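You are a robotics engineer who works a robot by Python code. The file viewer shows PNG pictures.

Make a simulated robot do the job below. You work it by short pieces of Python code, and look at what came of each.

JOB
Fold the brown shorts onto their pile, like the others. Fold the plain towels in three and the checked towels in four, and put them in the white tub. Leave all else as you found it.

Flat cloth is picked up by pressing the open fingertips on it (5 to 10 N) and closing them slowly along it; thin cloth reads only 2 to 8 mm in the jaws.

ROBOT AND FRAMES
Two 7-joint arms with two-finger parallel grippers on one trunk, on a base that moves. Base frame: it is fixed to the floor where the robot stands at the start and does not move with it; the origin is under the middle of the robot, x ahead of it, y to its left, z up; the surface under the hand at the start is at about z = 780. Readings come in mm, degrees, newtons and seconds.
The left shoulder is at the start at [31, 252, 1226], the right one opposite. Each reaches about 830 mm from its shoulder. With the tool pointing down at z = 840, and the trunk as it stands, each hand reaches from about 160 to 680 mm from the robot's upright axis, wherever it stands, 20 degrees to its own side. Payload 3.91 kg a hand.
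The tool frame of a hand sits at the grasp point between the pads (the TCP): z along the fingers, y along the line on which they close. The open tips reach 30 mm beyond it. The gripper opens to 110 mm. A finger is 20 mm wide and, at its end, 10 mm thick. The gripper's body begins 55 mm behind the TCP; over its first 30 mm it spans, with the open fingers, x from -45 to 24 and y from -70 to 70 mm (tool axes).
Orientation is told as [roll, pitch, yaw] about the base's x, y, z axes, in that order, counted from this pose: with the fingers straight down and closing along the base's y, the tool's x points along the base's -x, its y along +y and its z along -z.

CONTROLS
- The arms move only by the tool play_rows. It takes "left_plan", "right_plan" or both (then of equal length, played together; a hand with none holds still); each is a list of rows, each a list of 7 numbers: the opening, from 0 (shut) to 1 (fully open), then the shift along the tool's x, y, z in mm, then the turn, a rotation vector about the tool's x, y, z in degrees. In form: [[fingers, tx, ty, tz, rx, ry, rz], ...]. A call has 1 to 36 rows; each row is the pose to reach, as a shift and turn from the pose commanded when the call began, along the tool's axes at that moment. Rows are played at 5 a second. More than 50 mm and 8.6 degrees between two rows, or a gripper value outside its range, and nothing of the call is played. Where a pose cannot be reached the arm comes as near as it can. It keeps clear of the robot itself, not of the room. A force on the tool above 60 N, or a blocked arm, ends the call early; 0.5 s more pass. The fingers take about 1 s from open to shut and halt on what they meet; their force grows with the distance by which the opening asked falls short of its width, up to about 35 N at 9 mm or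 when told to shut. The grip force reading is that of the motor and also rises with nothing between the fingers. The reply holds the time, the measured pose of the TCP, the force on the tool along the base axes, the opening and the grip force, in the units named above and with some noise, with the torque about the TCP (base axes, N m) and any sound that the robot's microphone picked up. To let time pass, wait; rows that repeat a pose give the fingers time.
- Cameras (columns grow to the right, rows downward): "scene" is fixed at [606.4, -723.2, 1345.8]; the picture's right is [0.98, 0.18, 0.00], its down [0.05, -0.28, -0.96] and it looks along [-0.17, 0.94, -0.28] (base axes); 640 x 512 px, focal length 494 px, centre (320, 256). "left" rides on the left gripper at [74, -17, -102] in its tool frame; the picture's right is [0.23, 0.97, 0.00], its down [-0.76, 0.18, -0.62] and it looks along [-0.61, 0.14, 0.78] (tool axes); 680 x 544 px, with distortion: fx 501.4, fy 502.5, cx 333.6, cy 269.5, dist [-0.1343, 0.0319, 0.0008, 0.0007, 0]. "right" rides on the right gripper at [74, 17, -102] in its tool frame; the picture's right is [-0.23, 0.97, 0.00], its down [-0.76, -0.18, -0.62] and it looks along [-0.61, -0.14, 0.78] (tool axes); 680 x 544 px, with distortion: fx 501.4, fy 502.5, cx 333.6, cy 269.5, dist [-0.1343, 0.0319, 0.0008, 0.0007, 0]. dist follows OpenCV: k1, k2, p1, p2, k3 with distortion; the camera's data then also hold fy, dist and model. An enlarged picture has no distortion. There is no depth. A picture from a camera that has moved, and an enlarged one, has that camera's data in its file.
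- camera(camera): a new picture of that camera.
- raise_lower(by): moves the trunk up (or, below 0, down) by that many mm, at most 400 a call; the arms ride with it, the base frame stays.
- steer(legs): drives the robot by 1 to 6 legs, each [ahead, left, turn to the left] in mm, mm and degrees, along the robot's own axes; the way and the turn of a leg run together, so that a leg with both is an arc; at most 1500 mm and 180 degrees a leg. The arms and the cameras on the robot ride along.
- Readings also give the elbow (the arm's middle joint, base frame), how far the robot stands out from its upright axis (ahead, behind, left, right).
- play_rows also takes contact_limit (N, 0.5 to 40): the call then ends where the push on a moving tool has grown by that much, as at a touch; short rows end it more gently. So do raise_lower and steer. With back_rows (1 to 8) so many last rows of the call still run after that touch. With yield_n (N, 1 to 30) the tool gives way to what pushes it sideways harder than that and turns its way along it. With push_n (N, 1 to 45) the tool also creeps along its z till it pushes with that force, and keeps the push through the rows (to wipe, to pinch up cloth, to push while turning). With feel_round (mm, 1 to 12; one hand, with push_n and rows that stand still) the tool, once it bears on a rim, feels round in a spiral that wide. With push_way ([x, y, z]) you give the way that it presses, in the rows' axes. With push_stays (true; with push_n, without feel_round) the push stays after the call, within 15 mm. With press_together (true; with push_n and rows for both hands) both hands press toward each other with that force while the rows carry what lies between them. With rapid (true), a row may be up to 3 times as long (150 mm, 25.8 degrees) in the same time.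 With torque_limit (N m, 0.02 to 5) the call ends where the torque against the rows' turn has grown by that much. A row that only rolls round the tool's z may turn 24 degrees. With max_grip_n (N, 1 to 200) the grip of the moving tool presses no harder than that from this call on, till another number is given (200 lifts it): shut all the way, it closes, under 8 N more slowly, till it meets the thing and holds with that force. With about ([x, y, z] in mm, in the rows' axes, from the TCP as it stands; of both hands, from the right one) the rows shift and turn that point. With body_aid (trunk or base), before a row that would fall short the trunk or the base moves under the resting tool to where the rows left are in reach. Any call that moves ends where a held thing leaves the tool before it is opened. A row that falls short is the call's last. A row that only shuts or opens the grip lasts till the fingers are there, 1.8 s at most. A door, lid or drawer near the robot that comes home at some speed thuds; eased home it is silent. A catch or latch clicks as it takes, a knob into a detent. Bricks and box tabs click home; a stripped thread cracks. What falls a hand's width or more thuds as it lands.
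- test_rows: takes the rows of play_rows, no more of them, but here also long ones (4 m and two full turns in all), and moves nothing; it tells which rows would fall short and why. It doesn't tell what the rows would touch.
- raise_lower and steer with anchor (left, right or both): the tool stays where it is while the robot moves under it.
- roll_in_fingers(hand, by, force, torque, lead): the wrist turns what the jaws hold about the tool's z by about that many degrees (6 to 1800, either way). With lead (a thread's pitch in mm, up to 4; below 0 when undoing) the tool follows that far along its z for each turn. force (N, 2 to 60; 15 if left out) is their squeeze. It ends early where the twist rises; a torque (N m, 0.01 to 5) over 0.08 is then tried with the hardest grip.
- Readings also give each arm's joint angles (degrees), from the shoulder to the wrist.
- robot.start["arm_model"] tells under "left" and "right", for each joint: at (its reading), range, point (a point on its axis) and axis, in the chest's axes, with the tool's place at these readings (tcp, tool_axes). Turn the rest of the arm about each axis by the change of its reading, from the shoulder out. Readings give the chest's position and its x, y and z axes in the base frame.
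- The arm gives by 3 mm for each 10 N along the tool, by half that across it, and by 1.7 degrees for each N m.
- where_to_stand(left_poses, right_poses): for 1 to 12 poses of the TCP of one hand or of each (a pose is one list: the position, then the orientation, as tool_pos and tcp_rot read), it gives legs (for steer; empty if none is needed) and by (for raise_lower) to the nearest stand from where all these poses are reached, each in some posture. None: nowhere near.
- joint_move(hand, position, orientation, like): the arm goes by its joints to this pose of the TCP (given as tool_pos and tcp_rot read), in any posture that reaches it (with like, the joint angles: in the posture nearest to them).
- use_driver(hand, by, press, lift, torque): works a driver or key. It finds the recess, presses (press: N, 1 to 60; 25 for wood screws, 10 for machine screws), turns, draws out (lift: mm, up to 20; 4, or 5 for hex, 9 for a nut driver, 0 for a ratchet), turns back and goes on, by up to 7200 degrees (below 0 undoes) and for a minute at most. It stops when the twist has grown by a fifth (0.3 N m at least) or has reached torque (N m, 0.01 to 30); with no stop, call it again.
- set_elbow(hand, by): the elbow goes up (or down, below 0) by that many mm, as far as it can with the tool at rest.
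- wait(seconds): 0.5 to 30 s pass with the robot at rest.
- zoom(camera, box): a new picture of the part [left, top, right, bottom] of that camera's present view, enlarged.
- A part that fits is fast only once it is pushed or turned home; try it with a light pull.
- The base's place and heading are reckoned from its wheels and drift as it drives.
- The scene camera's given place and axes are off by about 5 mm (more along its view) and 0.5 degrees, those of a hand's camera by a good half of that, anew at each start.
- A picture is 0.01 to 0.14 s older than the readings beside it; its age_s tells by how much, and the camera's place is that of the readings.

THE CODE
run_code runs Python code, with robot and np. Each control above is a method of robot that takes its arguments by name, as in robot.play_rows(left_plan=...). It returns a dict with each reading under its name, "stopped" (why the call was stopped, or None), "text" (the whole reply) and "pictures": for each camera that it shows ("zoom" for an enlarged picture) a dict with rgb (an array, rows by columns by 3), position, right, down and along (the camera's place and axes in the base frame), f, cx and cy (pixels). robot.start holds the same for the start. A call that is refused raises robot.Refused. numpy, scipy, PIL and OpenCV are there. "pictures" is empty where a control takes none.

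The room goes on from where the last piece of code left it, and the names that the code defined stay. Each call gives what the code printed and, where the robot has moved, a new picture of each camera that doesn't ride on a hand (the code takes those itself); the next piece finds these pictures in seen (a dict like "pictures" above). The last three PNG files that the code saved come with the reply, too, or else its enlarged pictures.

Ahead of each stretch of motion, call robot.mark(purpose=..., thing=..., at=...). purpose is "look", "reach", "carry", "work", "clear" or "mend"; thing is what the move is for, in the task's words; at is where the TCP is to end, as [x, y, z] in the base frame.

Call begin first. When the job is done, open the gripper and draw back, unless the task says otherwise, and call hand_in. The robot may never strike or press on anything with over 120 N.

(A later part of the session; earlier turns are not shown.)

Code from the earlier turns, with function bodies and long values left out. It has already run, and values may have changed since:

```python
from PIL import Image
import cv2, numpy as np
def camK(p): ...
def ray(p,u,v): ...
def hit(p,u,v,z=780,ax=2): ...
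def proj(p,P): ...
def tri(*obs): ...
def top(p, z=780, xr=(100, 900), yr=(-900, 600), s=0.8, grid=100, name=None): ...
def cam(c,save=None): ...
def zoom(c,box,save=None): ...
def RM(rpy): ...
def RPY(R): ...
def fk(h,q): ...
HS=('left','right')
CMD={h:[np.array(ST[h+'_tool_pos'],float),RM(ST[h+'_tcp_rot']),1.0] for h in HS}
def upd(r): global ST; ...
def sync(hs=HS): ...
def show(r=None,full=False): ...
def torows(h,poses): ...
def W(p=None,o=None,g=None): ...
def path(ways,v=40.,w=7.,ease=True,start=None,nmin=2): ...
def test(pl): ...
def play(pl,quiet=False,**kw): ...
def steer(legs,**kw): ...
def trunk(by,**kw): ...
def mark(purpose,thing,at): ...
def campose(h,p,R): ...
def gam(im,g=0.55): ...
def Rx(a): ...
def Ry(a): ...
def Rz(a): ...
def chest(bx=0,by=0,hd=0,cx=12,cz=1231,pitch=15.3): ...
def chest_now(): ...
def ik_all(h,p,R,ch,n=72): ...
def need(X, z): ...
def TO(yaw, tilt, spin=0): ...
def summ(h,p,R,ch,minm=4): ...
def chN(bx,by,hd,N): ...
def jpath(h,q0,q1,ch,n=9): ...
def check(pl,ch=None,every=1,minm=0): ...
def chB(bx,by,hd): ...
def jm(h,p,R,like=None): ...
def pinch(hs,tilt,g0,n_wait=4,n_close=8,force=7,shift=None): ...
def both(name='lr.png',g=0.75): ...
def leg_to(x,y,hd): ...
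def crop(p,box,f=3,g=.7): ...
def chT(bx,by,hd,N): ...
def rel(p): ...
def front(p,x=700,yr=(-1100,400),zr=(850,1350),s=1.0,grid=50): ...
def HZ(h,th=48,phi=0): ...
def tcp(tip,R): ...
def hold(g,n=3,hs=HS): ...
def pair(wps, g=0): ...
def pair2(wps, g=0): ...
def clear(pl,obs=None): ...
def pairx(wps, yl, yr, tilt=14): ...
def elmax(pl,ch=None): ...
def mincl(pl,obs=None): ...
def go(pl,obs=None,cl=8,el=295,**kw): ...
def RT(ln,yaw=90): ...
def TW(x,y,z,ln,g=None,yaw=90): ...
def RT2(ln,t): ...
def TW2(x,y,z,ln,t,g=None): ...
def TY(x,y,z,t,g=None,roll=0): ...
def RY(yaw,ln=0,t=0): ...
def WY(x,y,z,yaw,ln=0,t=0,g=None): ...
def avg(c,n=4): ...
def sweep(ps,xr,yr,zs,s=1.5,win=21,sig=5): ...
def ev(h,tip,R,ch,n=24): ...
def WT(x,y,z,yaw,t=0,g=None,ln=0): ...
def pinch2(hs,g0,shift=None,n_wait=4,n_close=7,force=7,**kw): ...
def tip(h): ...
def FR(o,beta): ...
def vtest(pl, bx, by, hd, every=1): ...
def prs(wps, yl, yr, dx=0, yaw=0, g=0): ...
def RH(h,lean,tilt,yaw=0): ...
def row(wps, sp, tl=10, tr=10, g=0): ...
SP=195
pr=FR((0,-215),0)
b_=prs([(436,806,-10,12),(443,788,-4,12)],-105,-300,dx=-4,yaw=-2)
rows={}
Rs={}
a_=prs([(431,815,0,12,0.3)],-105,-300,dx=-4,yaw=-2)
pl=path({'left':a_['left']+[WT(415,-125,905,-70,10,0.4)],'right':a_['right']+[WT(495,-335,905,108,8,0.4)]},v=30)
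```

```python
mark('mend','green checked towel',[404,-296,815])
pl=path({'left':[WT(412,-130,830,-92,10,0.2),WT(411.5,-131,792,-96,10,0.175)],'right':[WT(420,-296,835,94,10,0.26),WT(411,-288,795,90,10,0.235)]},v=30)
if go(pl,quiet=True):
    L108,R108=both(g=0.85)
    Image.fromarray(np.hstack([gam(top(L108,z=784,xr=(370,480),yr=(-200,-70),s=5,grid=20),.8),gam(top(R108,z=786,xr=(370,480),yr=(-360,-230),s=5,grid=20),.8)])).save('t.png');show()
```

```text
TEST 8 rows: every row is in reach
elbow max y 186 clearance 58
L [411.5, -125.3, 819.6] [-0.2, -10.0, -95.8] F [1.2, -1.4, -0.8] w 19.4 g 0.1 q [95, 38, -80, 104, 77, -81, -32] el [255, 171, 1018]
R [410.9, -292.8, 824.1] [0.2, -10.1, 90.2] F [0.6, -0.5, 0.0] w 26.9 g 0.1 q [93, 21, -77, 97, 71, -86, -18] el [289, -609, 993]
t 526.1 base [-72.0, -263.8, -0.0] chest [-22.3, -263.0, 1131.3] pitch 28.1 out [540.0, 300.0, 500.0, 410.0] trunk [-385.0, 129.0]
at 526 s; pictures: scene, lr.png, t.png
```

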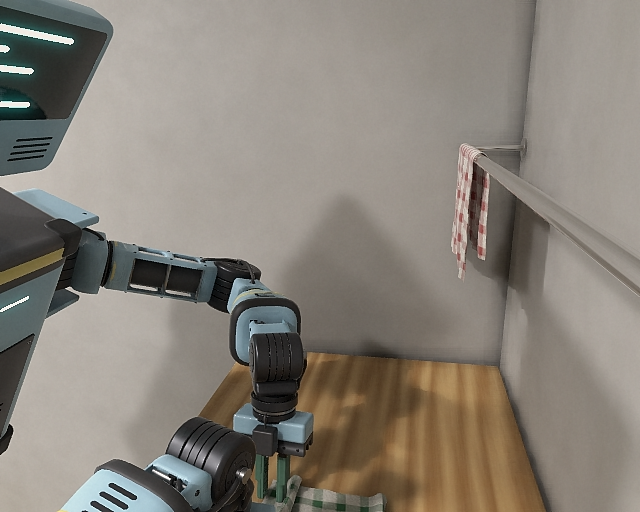

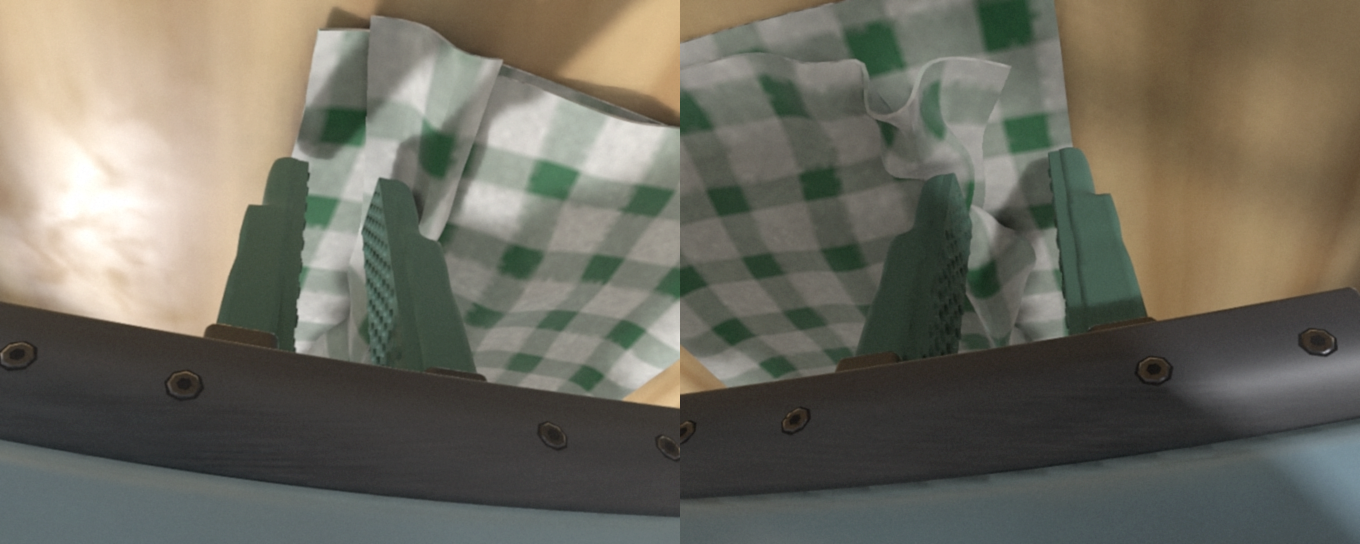

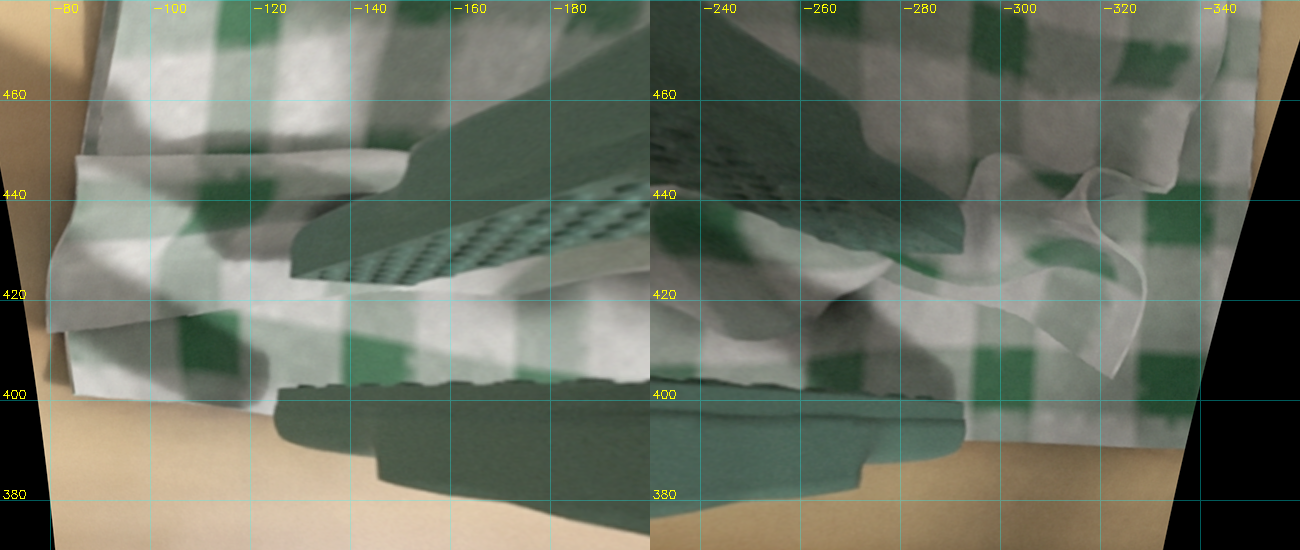

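```python
rows={};Rs={}
for h,sh in(('left',-9),('right',-13)):
    p,R,g0=CMD[h];Rs[h]=R
    rows[h]=[(p,R,g0)]*5+[(p+np.array([sh,0,0])*(i+1)/5,R,g0+(0.04-g0)*(i+1)/5) for i in range(5)]+[(p+[sh,0,0],R,0.04)]
play(rows,push_n=4,push_way=(Rs['left'].T@[0,0,-1]).tolist())
for h in HS: CMD[h][1]=Rs[h]
L109,R109=both(g=0.85)
pl=path({'left':[WT(402,-131,800,-96,10,0.12),WT(405,-132,830,-92,10,0.25),WT(410,-150,890,-70,10,0.4)],'right':[WT(398,-288,803,90,10,0.12),WT(410,-295,835,93,10,0.25),WT(485,-335,895,108,8,0.4)]},v=28)
if go(pl):
    L110,R110=both('lr2.png',g=0.85)
    Image.fromarray(np.hstack([gam(top(p,z=783,xr=(340,660),yr=(-380,-50),s=2,grid=50),.8) for p in(L110,R110)])).save('t.png')
```

```text
stopped: None
L [402.5, -125.8, 810.3] [0.0, -10.2, -95.9] F [1.0, -2.1, 3.0] w 4.1 g 0.0 q [94, 39, -80, 105, 76, -80, -31] el [251, 174, 1012]
R [397.9, -293.9, 814.9] [-0.2, -10.2, 89.8] F [0.9, -0.6, 3.0] w 3.7 g 0.7 q [92, 22, -78, 100, 69, -85, -16] el [284, -614, 986]
t 529.0 base [-72.0, -263.8, -0.0] chest [-22.6, -263.1, 1131.3] pitch 28.1 out [540.0, 300.0, 500.0, 410.0] trunk [-385.0, 129.0]
TEST 8 rows: every row is in reach
elbow max y 179 clearance 57
stopped: None
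L [408.7, -144.4, 917.3] [-0.2, -9.9, -70.1] F [0.8, -1.1, -1.0] w 43.9 g 0.1 q [102, 36, -73, 110, 80, -91, 1] el [272, 163, 1051]
R [486.8, -338.8, 923.9] [-0.1, -7.9, 108.1] F [1.1, -0.2, -0.2] w 43.9 g 0.0 q [105, 21, -71, 82, 82, -96, -49] el [311, -606, 1057]
t 531.4 base [-72.0, -263.8, -0.0] chest [-22.2, -263.0, 1131.3] pitch 28.1 out [620.0, 300.0, 500.0, 410.0] trunk [-385.0, 129.0]
at 531 s; pictures: scene, lr.png, lr2.png, t.png
```

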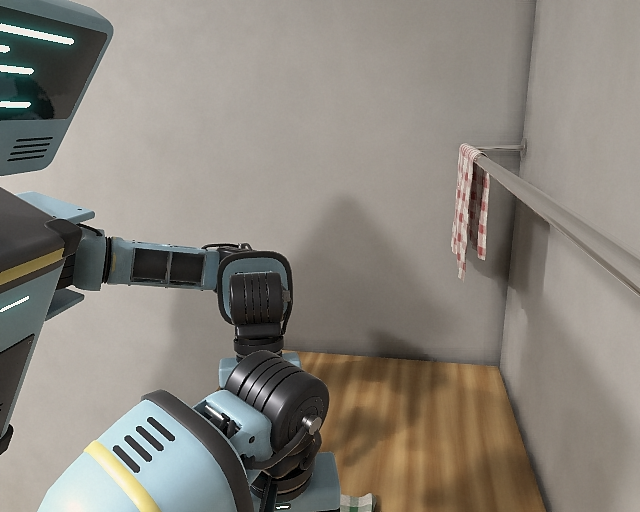

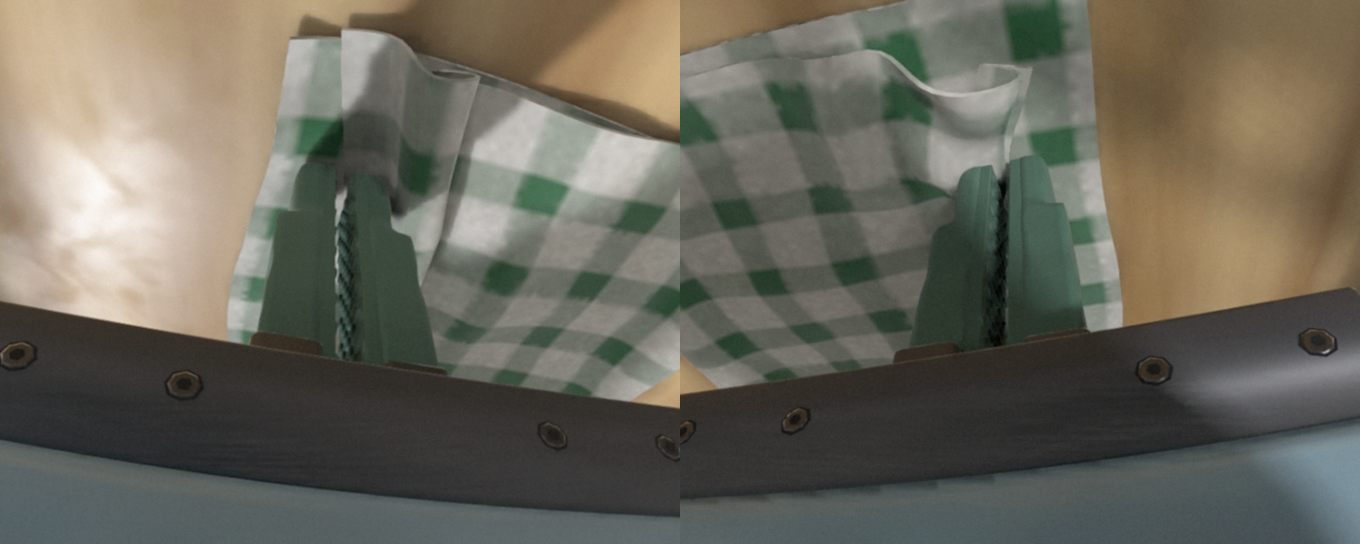

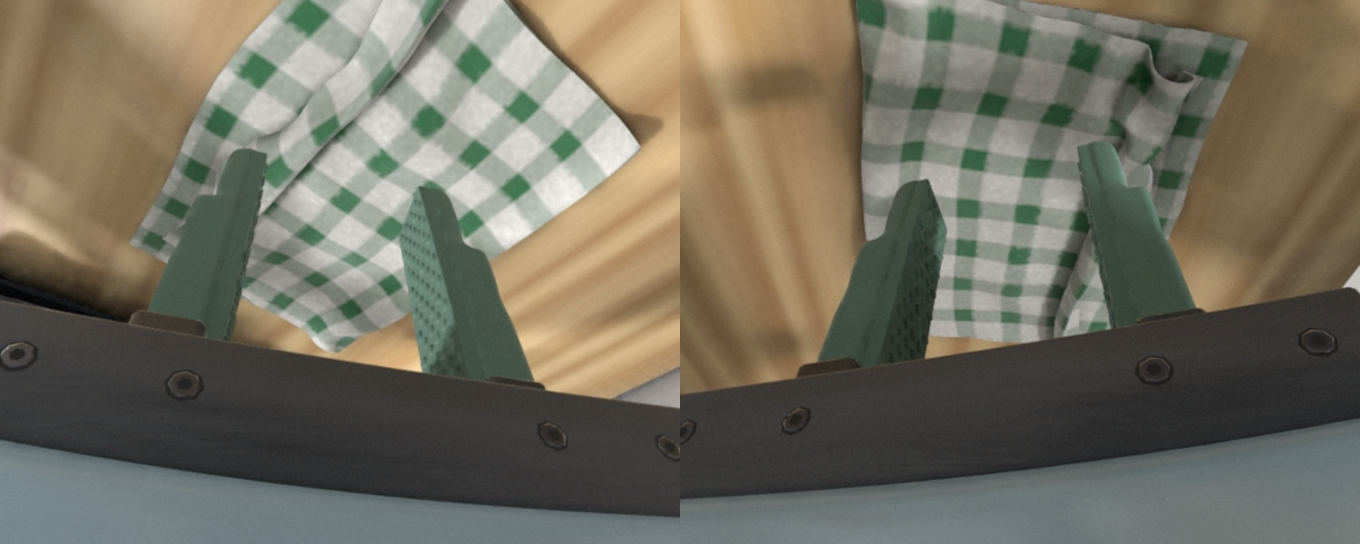

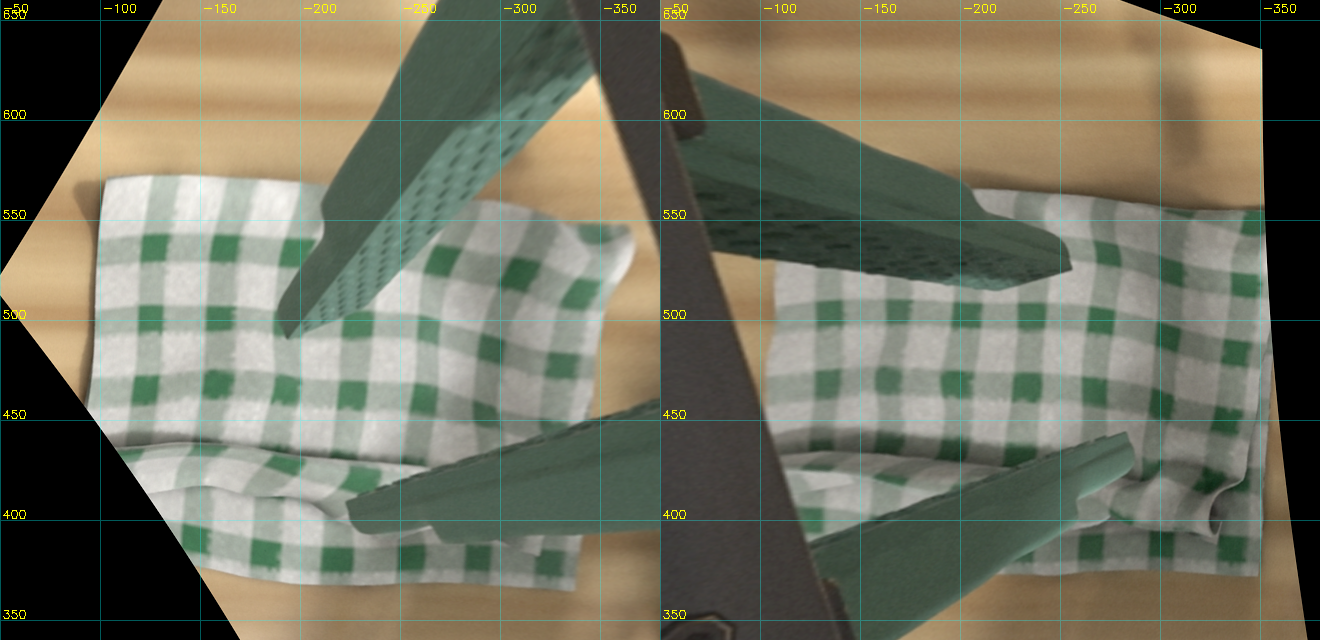

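```python
Z1=zoom('left',[220,0,480,208]);Z2=zoom('right',[370,10,590,186])
Image.fromarray(np.hstack([gam(Z1['rgb'],.9),gam(Z2['rgb'],.8)])).save('z1.png')
Image.fromarray(np.hstack([gam(top(L109,z=784,xr=(360,470),yr=(-200,-70),s=5,grid=20),.8),gam(top(Z2,z=786,xr=(360,470),yr=(-360,-230),s=5,grid=20),.8)])).save('t.png')
```

```text
at 531 s; pictures: z1.png, t.png
```

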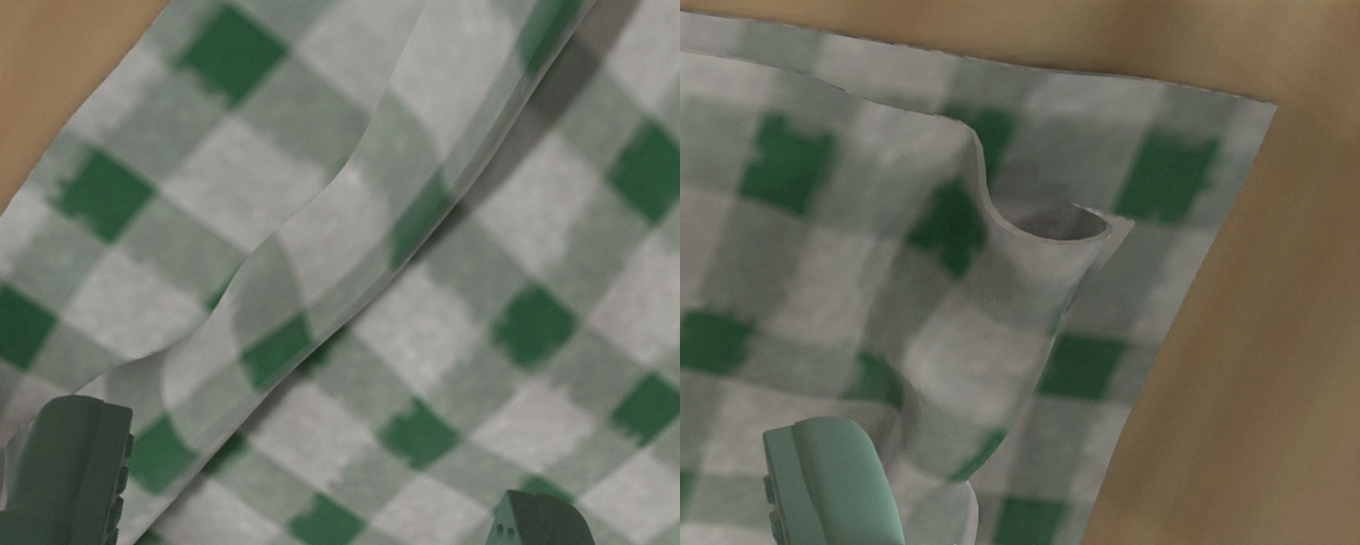

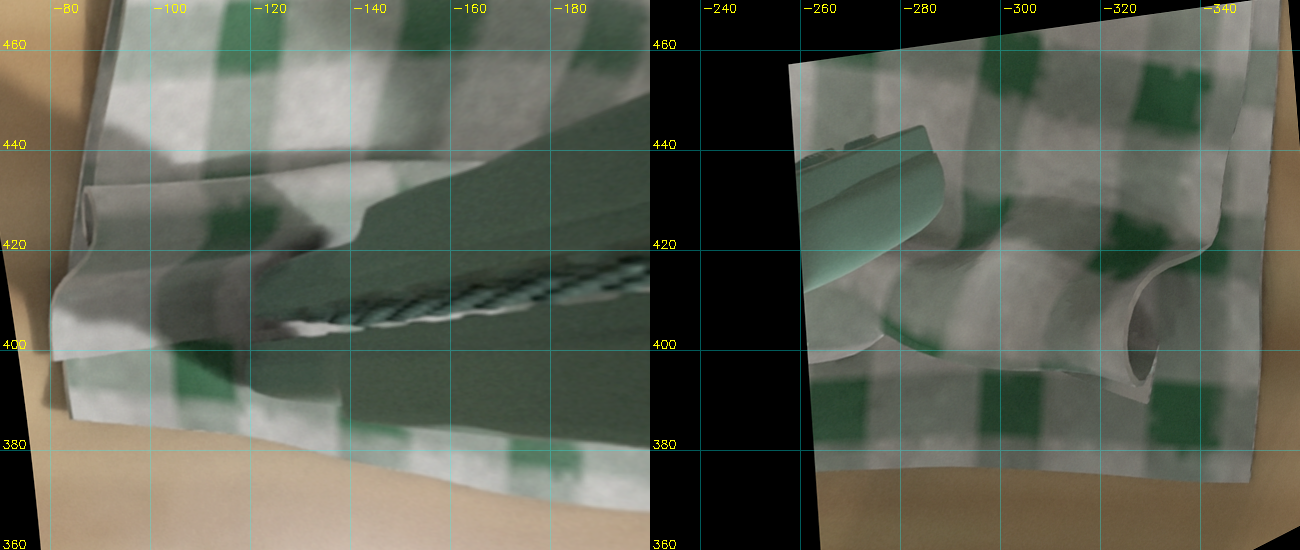

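```python
pl=path({'left':[WT(424,-128,835,-88,10,0.265),WT(427,-125,803,-92,10,0.265),WT(427.5,-125,794,-92,10,0.265),WT(427.5,-125,789,-92,10,0.265)],
         'right':[WT(408,-310,835,92,10,0.32),WT(405,-305,799,88,10,0.32),WT(417,-305,792,88,10,0.32),WT(423,-305,789,88,10,0.32)]},v=22)
if go(pl,quiet=True):
    rows={h:[tuple(CMD[h])]*5 for h in HS};Rs={h:CMD[h][1] for h in HS};G={h:CMD[h][2] for h in HS}
    play(rows,push_n=5,push_way=(Rs['left'].T@[0,0,-1]).tolist())
    for h in HS: CMD[h][1]=Rs[h];CMD[h][2]=G[h]
    L111,R111=both(g=0.85)
```

```text
TEST 10 rows: every row is in reach
elbow max y 176 clearance 51
stopped: None
L [427.2, -119.6, 810.1] [0.1, -10.0, -91.9] F [1.0, -0.4, 7.4] w 29.2 g 0.0 q [94, 37, -79, 100, 76, -81, -31] el [255, 168, 1010]
R [422.5, -309.9, 813.7] [0.0, -9.9, 88.3] F [0.9, -0.6, 5.2] w 35.4 g 0.4 q [92, 23, -76, 95, 70, -86, -20] el [284, -618, 987]
t 535.0 base [-72.0, -263.8, -0.0] chest [-22.9, -263.3, 1130.3] pitch 28.1 out [560.0, 300.0, 500.0, 420.0] trunk [-385.0, 129.0]
at 535 s; pictures: scene, lr.png
```

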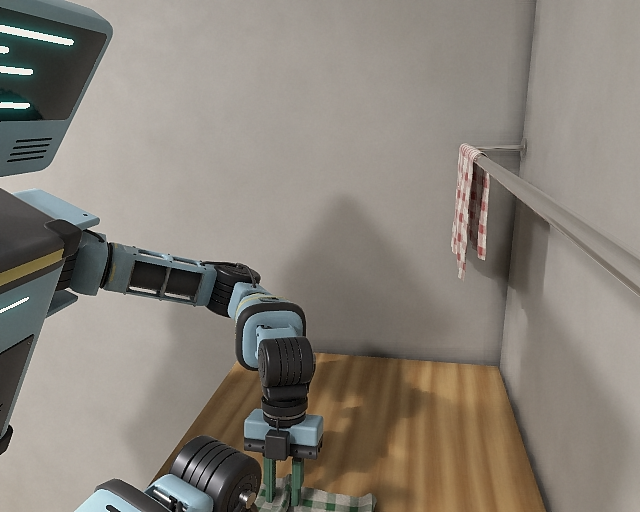

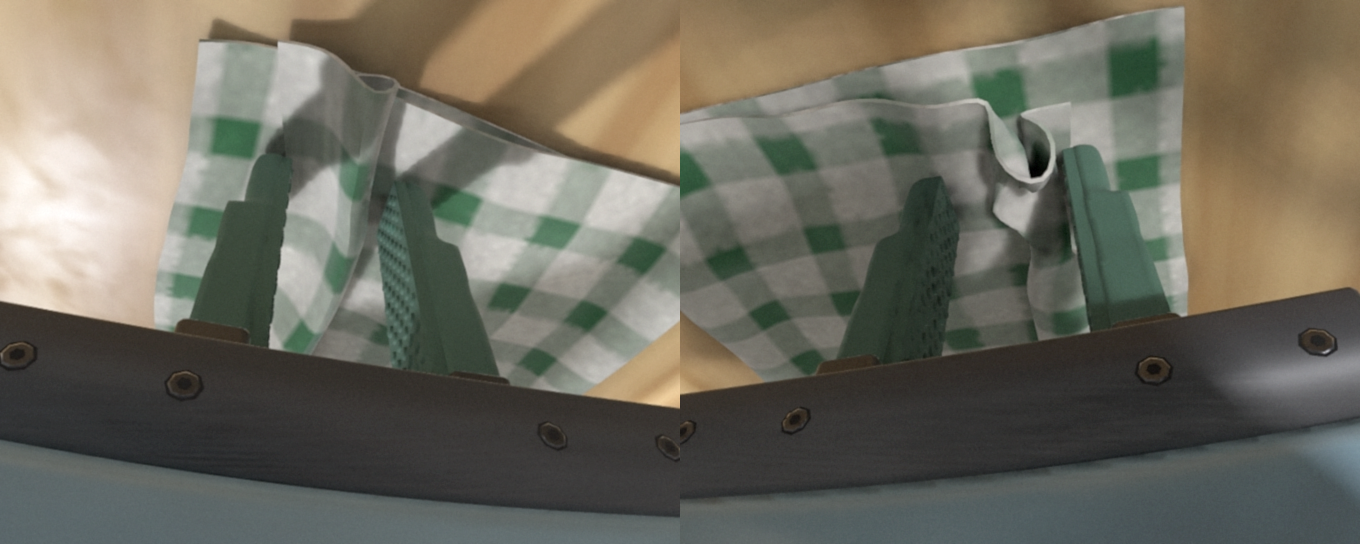

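```python
Z1=zoom('left',[220,20,440,196]);Z2=zoom('right',[280,80,440,208]);Z3=zoom('right',[280,190,470,342])
Image.fromarray(np.hstack([gam(Z1['rgb'],.9),gam(Z2['rgb'],.8)])).save('z1.png')
Image.fromarray(np.hstack([gam(Z3['rgb'],.8),gam(top(R111,z=785,xr=(360,469),yr=(-360,-230),s=5,grid=20),.8)[:544]])).save('t.png')
```

```text
Traceback (most recent call last):
  File "code184", line 4, in <module>
    Image.fromarray(np.hstack([gam(Z3['rgb'],.8),gam(top(R111,z=785,xr=(360,469),yr=(-360,-230),s=5,grid=20),.8)[:544]])).save('t.png')
                    ~~~~~~~~~^^^^^^^^^^^^^^^^^^^^^^^^^^^^^^^^^^^^^^^^^^^^^^^^^^^^^^^^^^^^^^^^^^^^^^^^^^^^^^^^^^^^^^^^^^^
ValueError: all the input array dimensions except for the concatenation axis must match exactly, but along dimension 0, the array at index 0 has size 545 and the array at index 1 has size 544
at 535 s; pictures: z1.png
```

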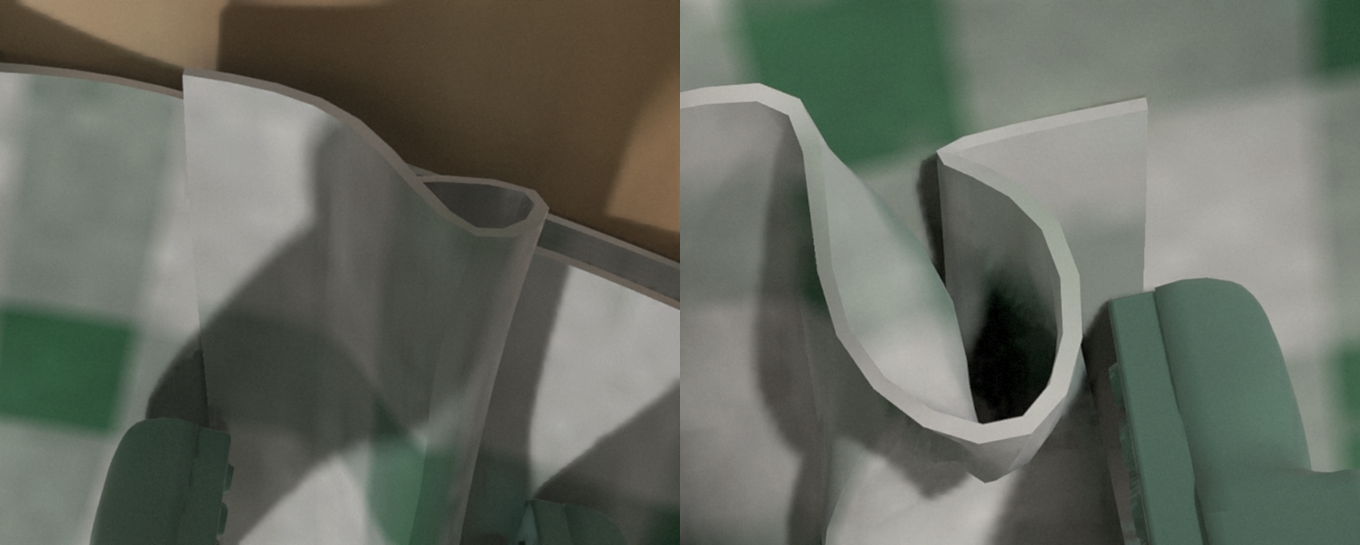

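```python
rows={};Rs={};G={}
for h in HS:
    p,R,g=CMD[h];Rs[h]=R;G[h]=g;rows[h]=[(p+[0,0,5],R,g),(p+[6.5,0,5],R,g),(p+[6.5,0,2],R,g)]
play(rows,quiet=True)
rows={}
for h,d in(('left',30),('right',34)):
    p,R,g=CMD[h]
    rows[h]=[(p,R,g)]*4+[(p+np.array([-d/2,0,0])*(i+1)/7,R,g+d/110*(i+1)/7) for i in range(7)]+[(p+[-d/2,0,0],R,g+d/110)]
play(rows,push_n=5,push_way=(Rs['left'].T@[0,0,-1]).tolist())
for h in HS: CMD[h][1]=Rs[h]
L112,R112=both(g=0.85)
Image.fromarray(np.hstack([gam(top(L112,z=784,xr=(340,500),yr=(-230,-70),s=4,grid=20),.8),gam(top(R112,z=785,xr=(340,500),yr=(-370,-210),s=4,grid=20),.8)])).save('t.png')
```

```text
stopped: None
L [419.8, -119.9, 810.5] [0.1, -10.0, -91.8] F [3.1, -1.1, 5.2] w 58.8 g 0.1 q [93, 38, -79, 102, 75, -81, -30] el [252, 172, 1008]
R [412.6, -309.4, 813.5] [-0.2, -10.1, 88.0] F [1.9, -0.6, 3.9] w 69.4 g 0.0 q [91, 24, -76, 98, 69, -86, -18] el [281, -622, 983]
t 538.7 base [-72.0, -263.8, -0.0] chest [-22.3, -263.2, 1130.0] pitch 28.2 out [550.0, 300.0, 500.0, 420.0] trunk [-385.0, 129.0]
at 539 s; pictures: scene, lr.png, t.png
```

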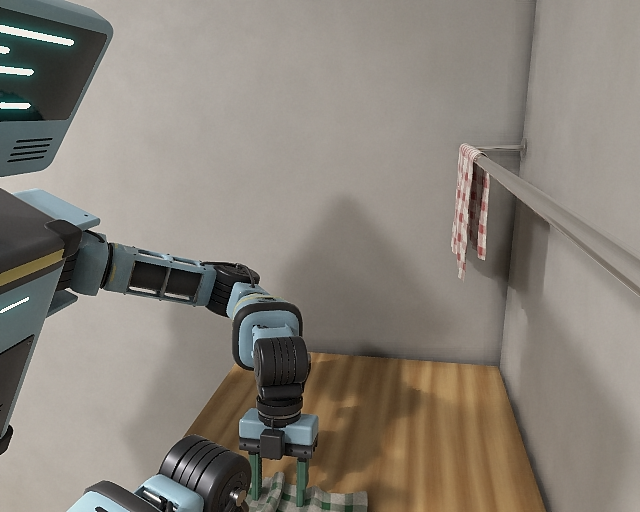

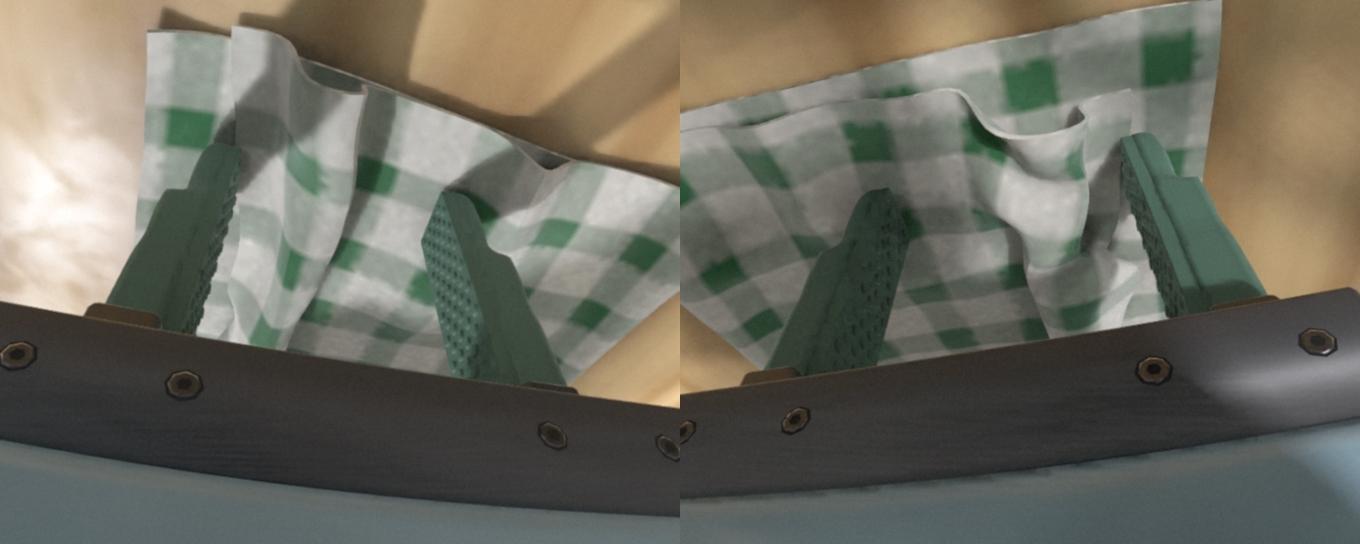

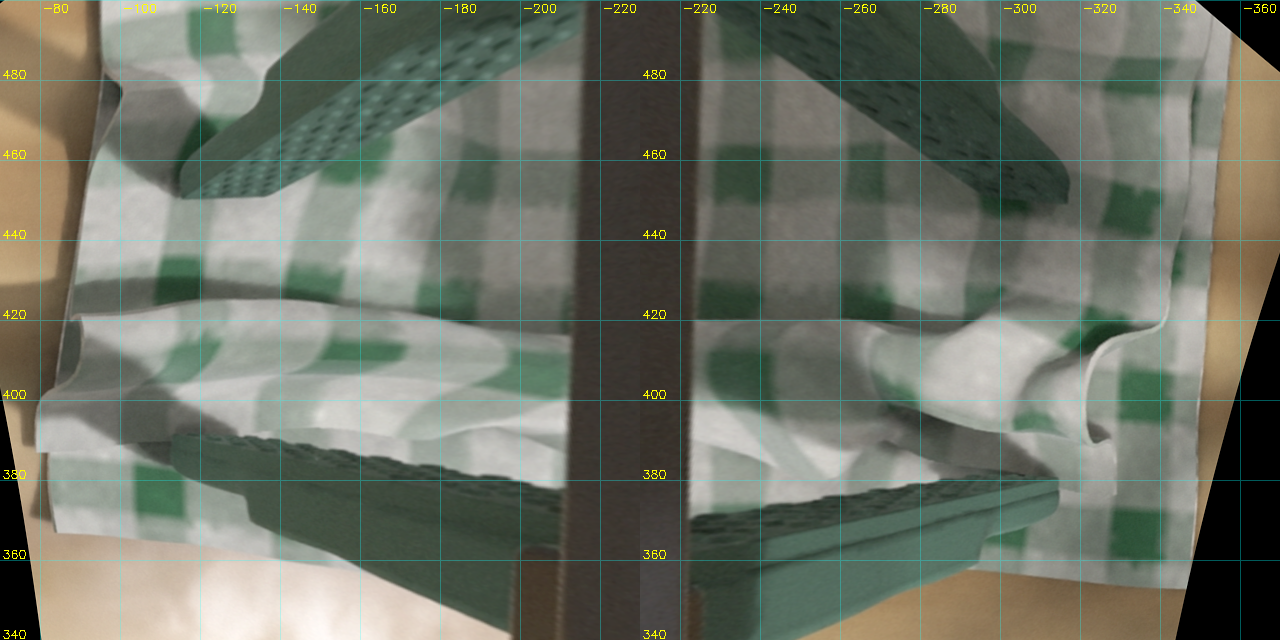

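```python
pl=path({'left':[WT(420,-125,815,-92,10,0.53),WT(480,-125,850,-93,10,0.4),WT(535,-126,845,-94,10,0.27)],'right':[WT(413,-305,817,88,10,0.62),WT(470,-312,852,86,10,0.45),WT(520,-322,847,85,10,0.27)]},v=30)
if go(pl):
    L113,R113=both(g=0.85)
    Image.fromarray(np.hstack([gam(top(L113,z=786,xr=(440,600),yr=(-230,-70),s=4,grid=20),.8),gam(top(R113,z=788,xr=(440,600),yr=(-380,-220),s=4,grid=20),.8)])).save('t.png')
```

```text
TEST 8 rows: every row is in reach
elbow max y 174 clearance 57
!! off left 4.0 0.2
stopped: None
L [534.5, -120.5, 870.6] [-0.2, -10.0, -94.0] F [1.0, -1.3, -1.3] w 29.2 g 0.1 q [103, 26, -75, 73, 82, -87, -49] el [299, 108, 1047]
R [519.5, -327.8, 874.8] [0.2, -10.2, 85.3] F [0.5, -0.4, -0.3] w 29.2 g 0.1 q [100, 17, -70, 74, 75, -90, -32] el [309, -586, 1029]
t 541.0 base [-72.0, -263.8, -0.0] chest [-22.2, -263.2, 1131.4] pitch 28.1 out [670.0, 300.0, 450.0, 400.0] trunk [-385.0, 129.0]
at 541 s; pictures: scene, lr.png, t.png
```

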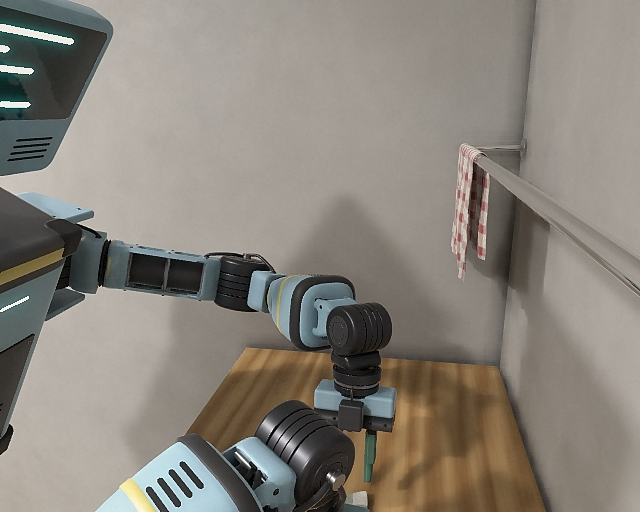

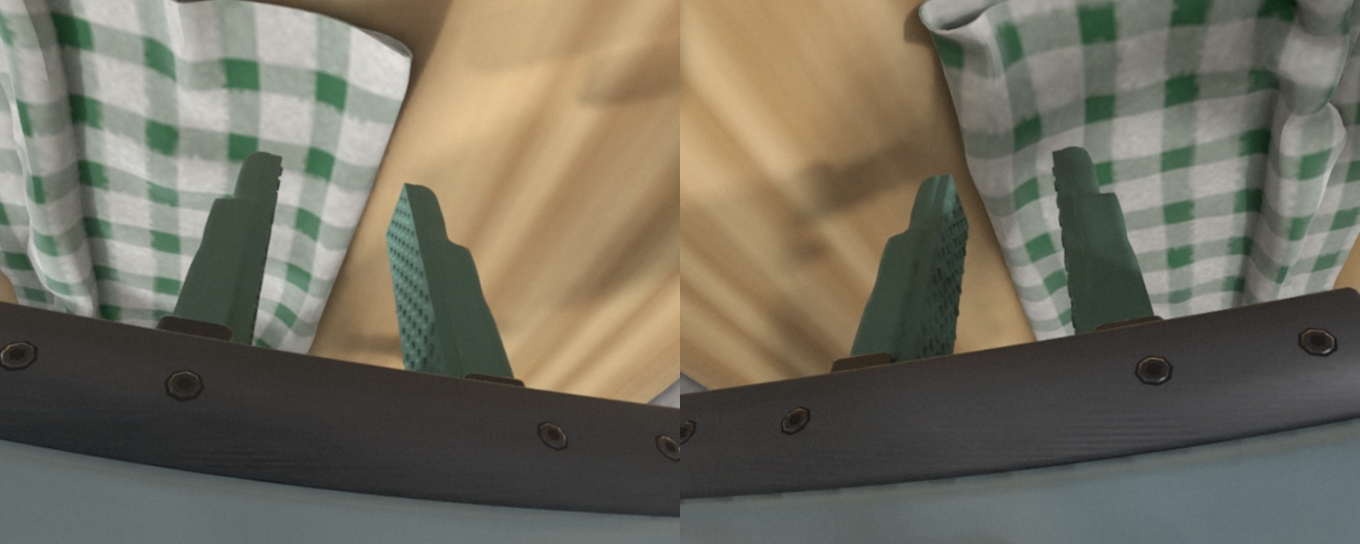

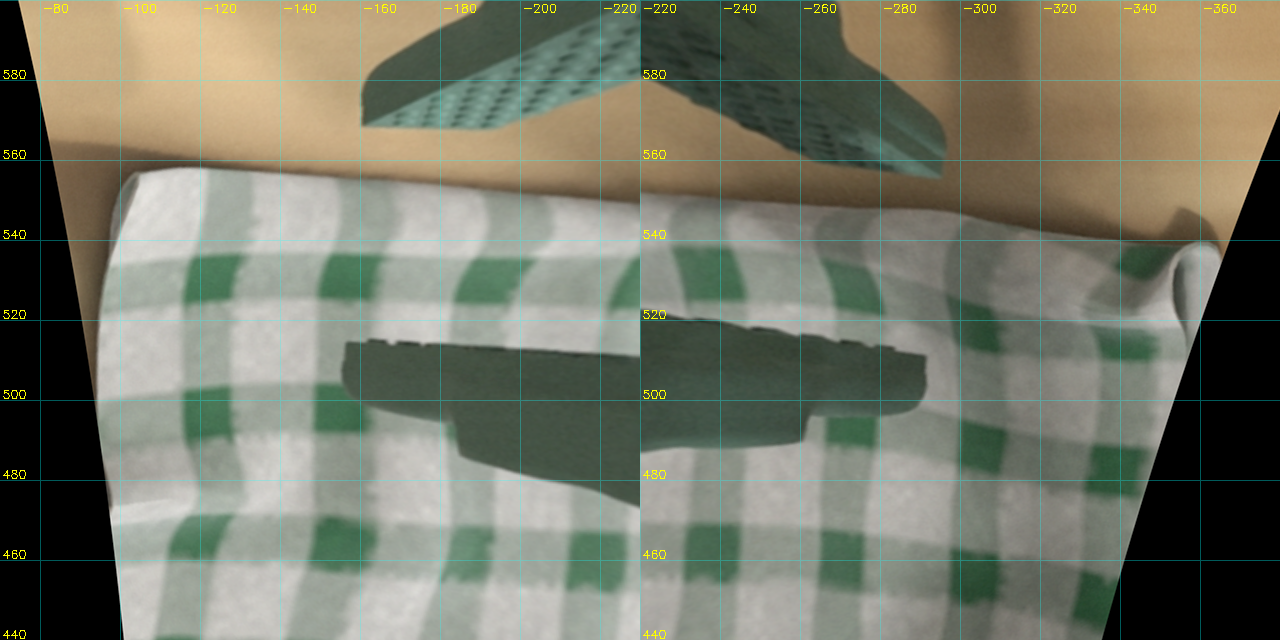

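```python
pl=path({'left':[WT(550,-127,810,-93,10,0.2),WT(550,-127,793,-93,10,0.2)],'right':[WT(529.5,-330,812,84,10,0.29),WT(529.5,-330,795,84,10,0.29)]},v=20)
if go(pl,quiet=True):
    rows={};Rs={}
    for h in HS:
        p,R,g0=CMD[h];Rs[h]=R;rows[h]=[(p,R,g0)]*5+[(p,R,g0*(1-(i+1)/6)) for i in range(6)]+[(p,R,0)]*2
    play(rows,push_n=6,push_way=(Rs['left'].T@[0,0,-1]).tolist())
    for h in HS: CMD[h][1]=Rs[h]
    L114,R114=both(g=0.85);print(tip('left'),tip('right'))
```

```text
TEST 3 rows: every row is in reach
elbow max y 101 clearance 6
NOT PLAYED
left clearance {'tub': (281, 2), 'pile': (258, 2), 'bodyz': (873, 2)}
right clearance {'tub': (6, 2), 'pile': (57, 2), 'bodyz': (875, 2)}
left outermost elbow y / joint margin: 101/42 92/42
right outermost elbow y / joint margin: -594/41 -589/41
at 541 s; pictures: scene
```

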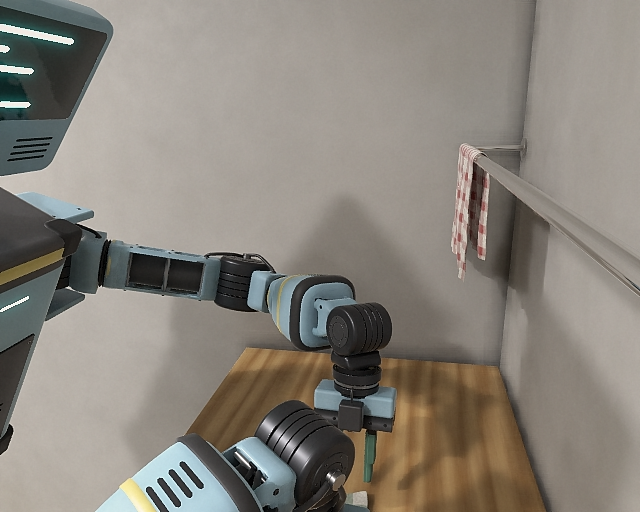

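```python
pl=path({'left':[WT(550,-127,810,-93,6,0.2),WT(550,-127,793,-93,6,0.2)],'right':[WT(529.5,-328,812,84,1,0.29),WT(529.5,-328,795,84,1,0.29)]},v=20)
print(mincl({'right':[WT(529.5,-328,783,84,1,0.29)]}))
if go(pl,quiet=True):
    rows={};Rs={}
    for h in HS:
        p,R,g0=CMD[h];Rs[h]=R;rows[h]=[(p,R,g0)]*5+[(p,R,g0*(1-(i+1)/6)) for i in range(6)]+[(p,R,0)]*2
    play(rows,push_n=6,push_way=(Rs['left'].T@[0,0,-1]).tolist())
    for h in HS: CMD[h][1]=Rs[h]
    L114,R114=both(g=0.85);print(tip('left'),tip('right'))
```

```text
16.858040145382432
TEST 3 rows: every row is in reach
elbow max y 95 clearance 26
stopped: None
L [550.2, -124.7, 809.9] [0.4, -6.3, -93.0] F [1.5, -2.9, 6.8] w 2.0 g 35.2 q [99, 20, -78, 63, 76, -83, -52] el [302, 78, 1024]
R [529.2, -329.4, 813.4] [0.0, -1.0, 84.0] F [1.2, 1.0, 6.5] w 3.1 g 35.1 q [98, 11, -76, 63, 68, -89, -34] el [310, -549, 1015]
t 546.5 base [-72.0, -263.8, -0.0] chest [-23.3, -263.3, 1131.5] pitch 28.0 out [680.0, 300.0, 420.0, 360.0] trunk [-385.0, 129.0]
[ 550.  -127.8  780.1] [ 529.3 -328.9  783.4]
at 547 s; pictures: scene, lr.png
```

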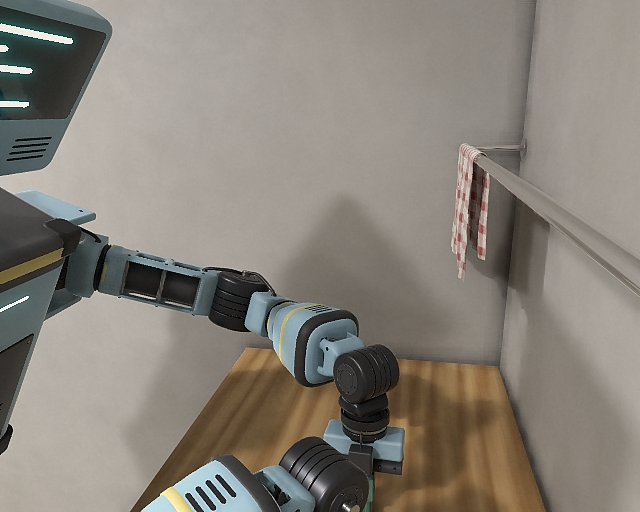

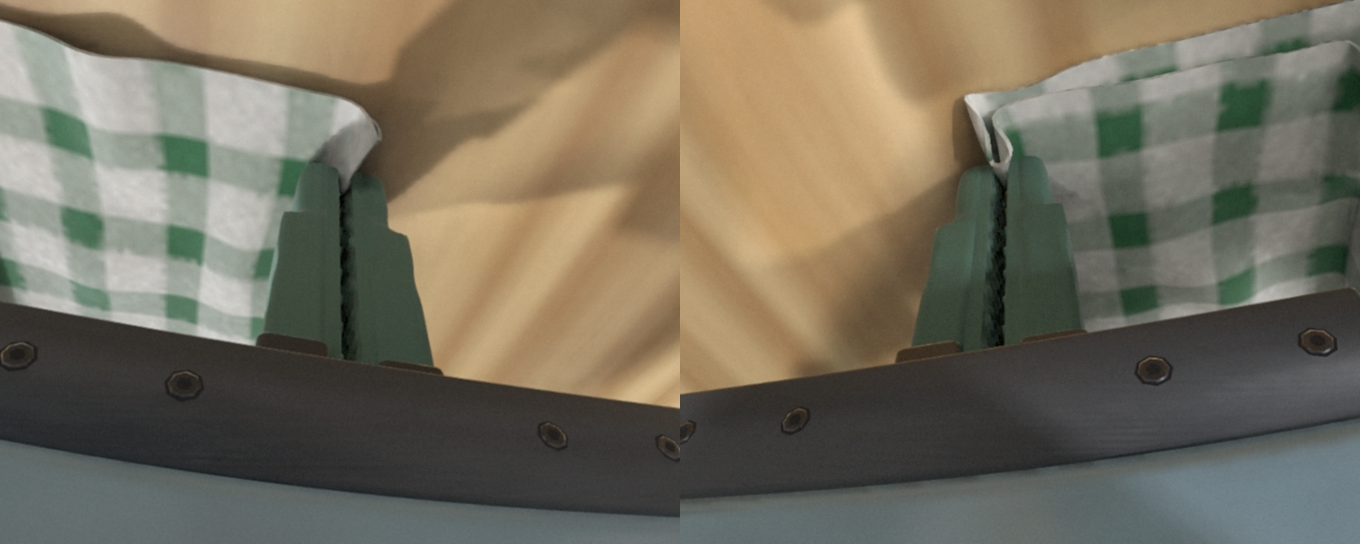

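```python
SP=201
pr=FR((0,-224),0)
first={'left':[WT(540,-127,815,-92,8,0)],'right':[WT(523,-327,818,86,5,0)]}
b_=pr([(470,905,12,12),(410,985,25,16),(398,1005,28,17)],SP)
pl=path({h:first[h]+b_[h] for h in HS},v=24)
check(pl,every=3)
if go(pl):
    L115,R115=both(g=0.85)
    Sg=zoom('scene',[180,330,400,512]);Image.fromarray(gam(Sg['rgb'],.75)).save('z1.png')
```

```text
left outermost elbow y / joint margin: 83/43 126/42 177/42 210/26 233/13 236/12
right outermost elbow y / joint margin: -559/36 -600/41 -644/45 -675/30 -693/18 -695/16
TEST 14 rows: every row is in reach
elbow max y 236 clearance 20
!! off left 4.9 0.3
stopped: None
L [383.4, -114.5, 1025.6] [29.3, -14.8, -98.4] F [0.9, -4.2, -0.7] w 2.0 g 34.9 q [106, 50, -63, 133, 72, -86, -15] el [230, 225, 1085]
R [383.5, -333.2, 1027.0] [-29.0, -15.1, 98.0] F [1.2, 3.0, -0.4] w 3.1 g 34.4 q [104, 33, -62, 128, 66, -95, -8] el [285, -672, 1064]
t 549.7 base [-72.0, -263.8, -0.0] chest [-22.1, -263.1, 1130.4] pitch 28.1 out [480.0, 300.0, 560.0, 480.0] trunk [-385.0, 129.0]
at 551 s; pictures: scene, lr.png, z1.png
```

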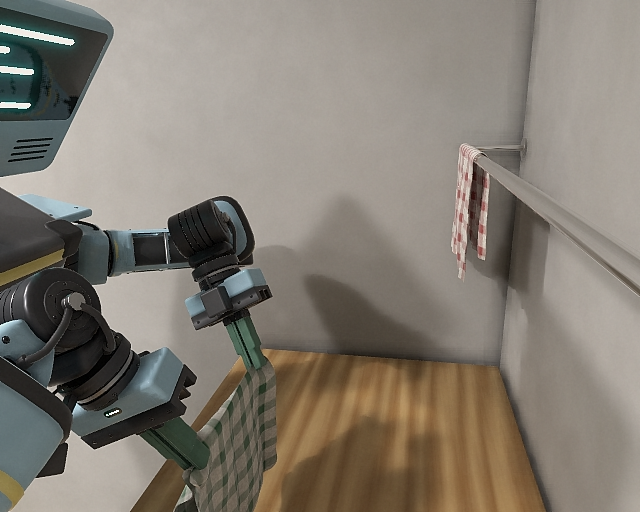

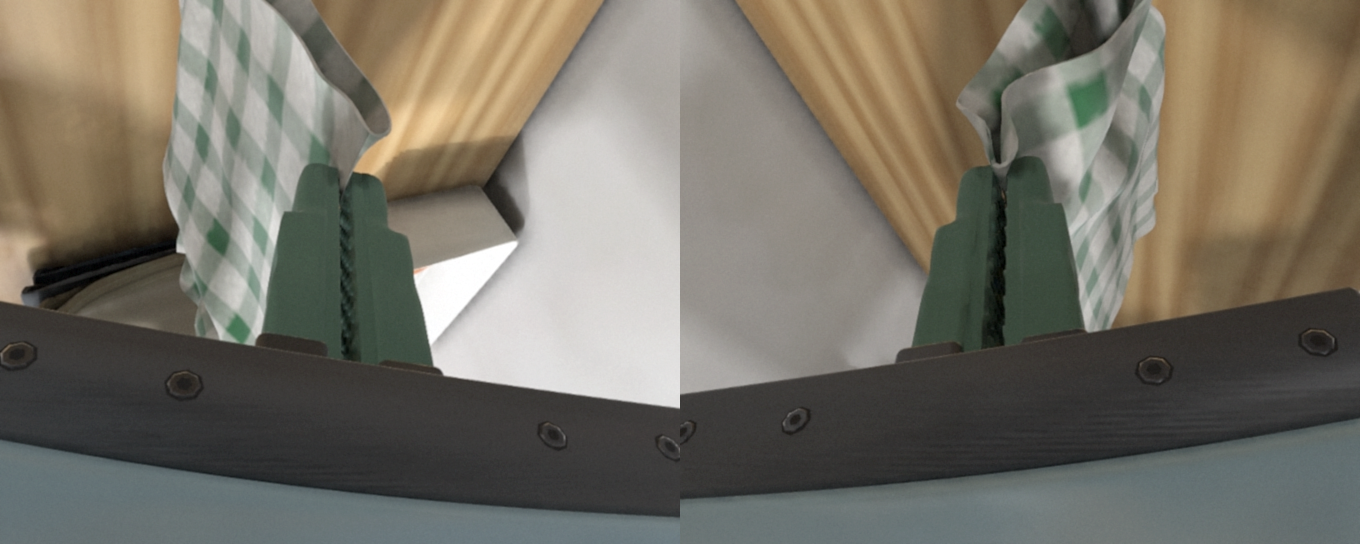

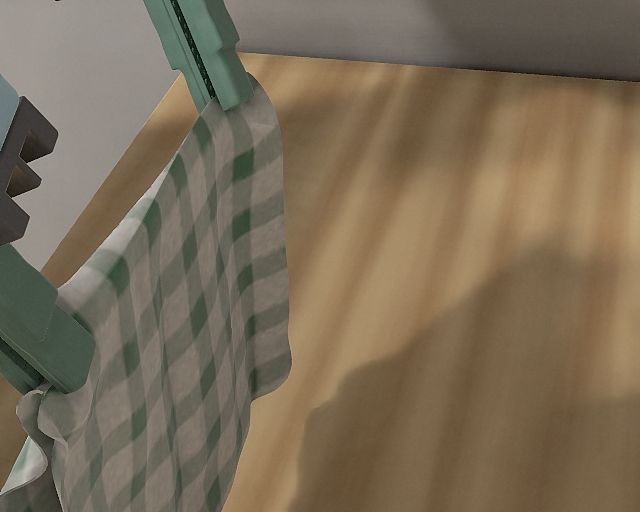

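```python
print(hit(Sg,291,368,-98,1),hit(Sg,252,400,-125,1))
SP=198
pr=FR((0,-218),0)
pl=path(pr([(380,992,27,17),(372,970,25,16),(425,949,22,14),(505,880,14,10),(575,808,5,5),(586,792,2,3)],SP),v=20)
check(pl,every=3)
if go(pl):
    L116,R116=both(g=0.85)
    Image.fromarray(np.hstack([gam(top(p,z=783,xr=(340,660),yr=(-380,-50),s=2,grid=50),.8) for p in(L116,R116)])).save('t.png')
    Sg=zoom('scene',[230,400,430,512]);Image.fromarray(gam(Sg['rgb'],.75)).save('z1.png')
```

```text
[426.6 -98.  820.6] [ 412.1 -125.   819.5]
left outermost elbow y / joint margin: 240/10 238/9 215/24 190/37 156/45 109/42 51/38 51/38
right outermost elbow y / joint margin: -693/15 -683/15 -668/29 -646/42 -613/45 -564/37 -496/25 -496/25
TEST 19 rows: every row is in reach
elbow max y 241 clearance 29
stopped: None
L [584.8, -116.6, 821.8] [2.0, -3.1, -90.0] F [0.8, -1.4, -0.6] w 2.0 g 34.6 q [102, 15, -77, 53, 74, -84, -54] el [313, 50, 1035]
R [584.7, -319.4, 818.8] [-2.2, -2.9, 89.9] F [1.0, 0.0, -0.1] w 3.1 g 34.7 q [101, 1, -73, 40, 68, -84, -52] el [317, -493, 1033]
t 555.9 base [-72.0, -263.8, -0.0] chest [-22.2, -263.1, 1130.4] pitch 28.1 out [710.0, 300.0, 390.0, 310.0] trunk [-385.0, 129.0]
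at 556 s; pictures: scene, lr.png, t.png, z1.png
```

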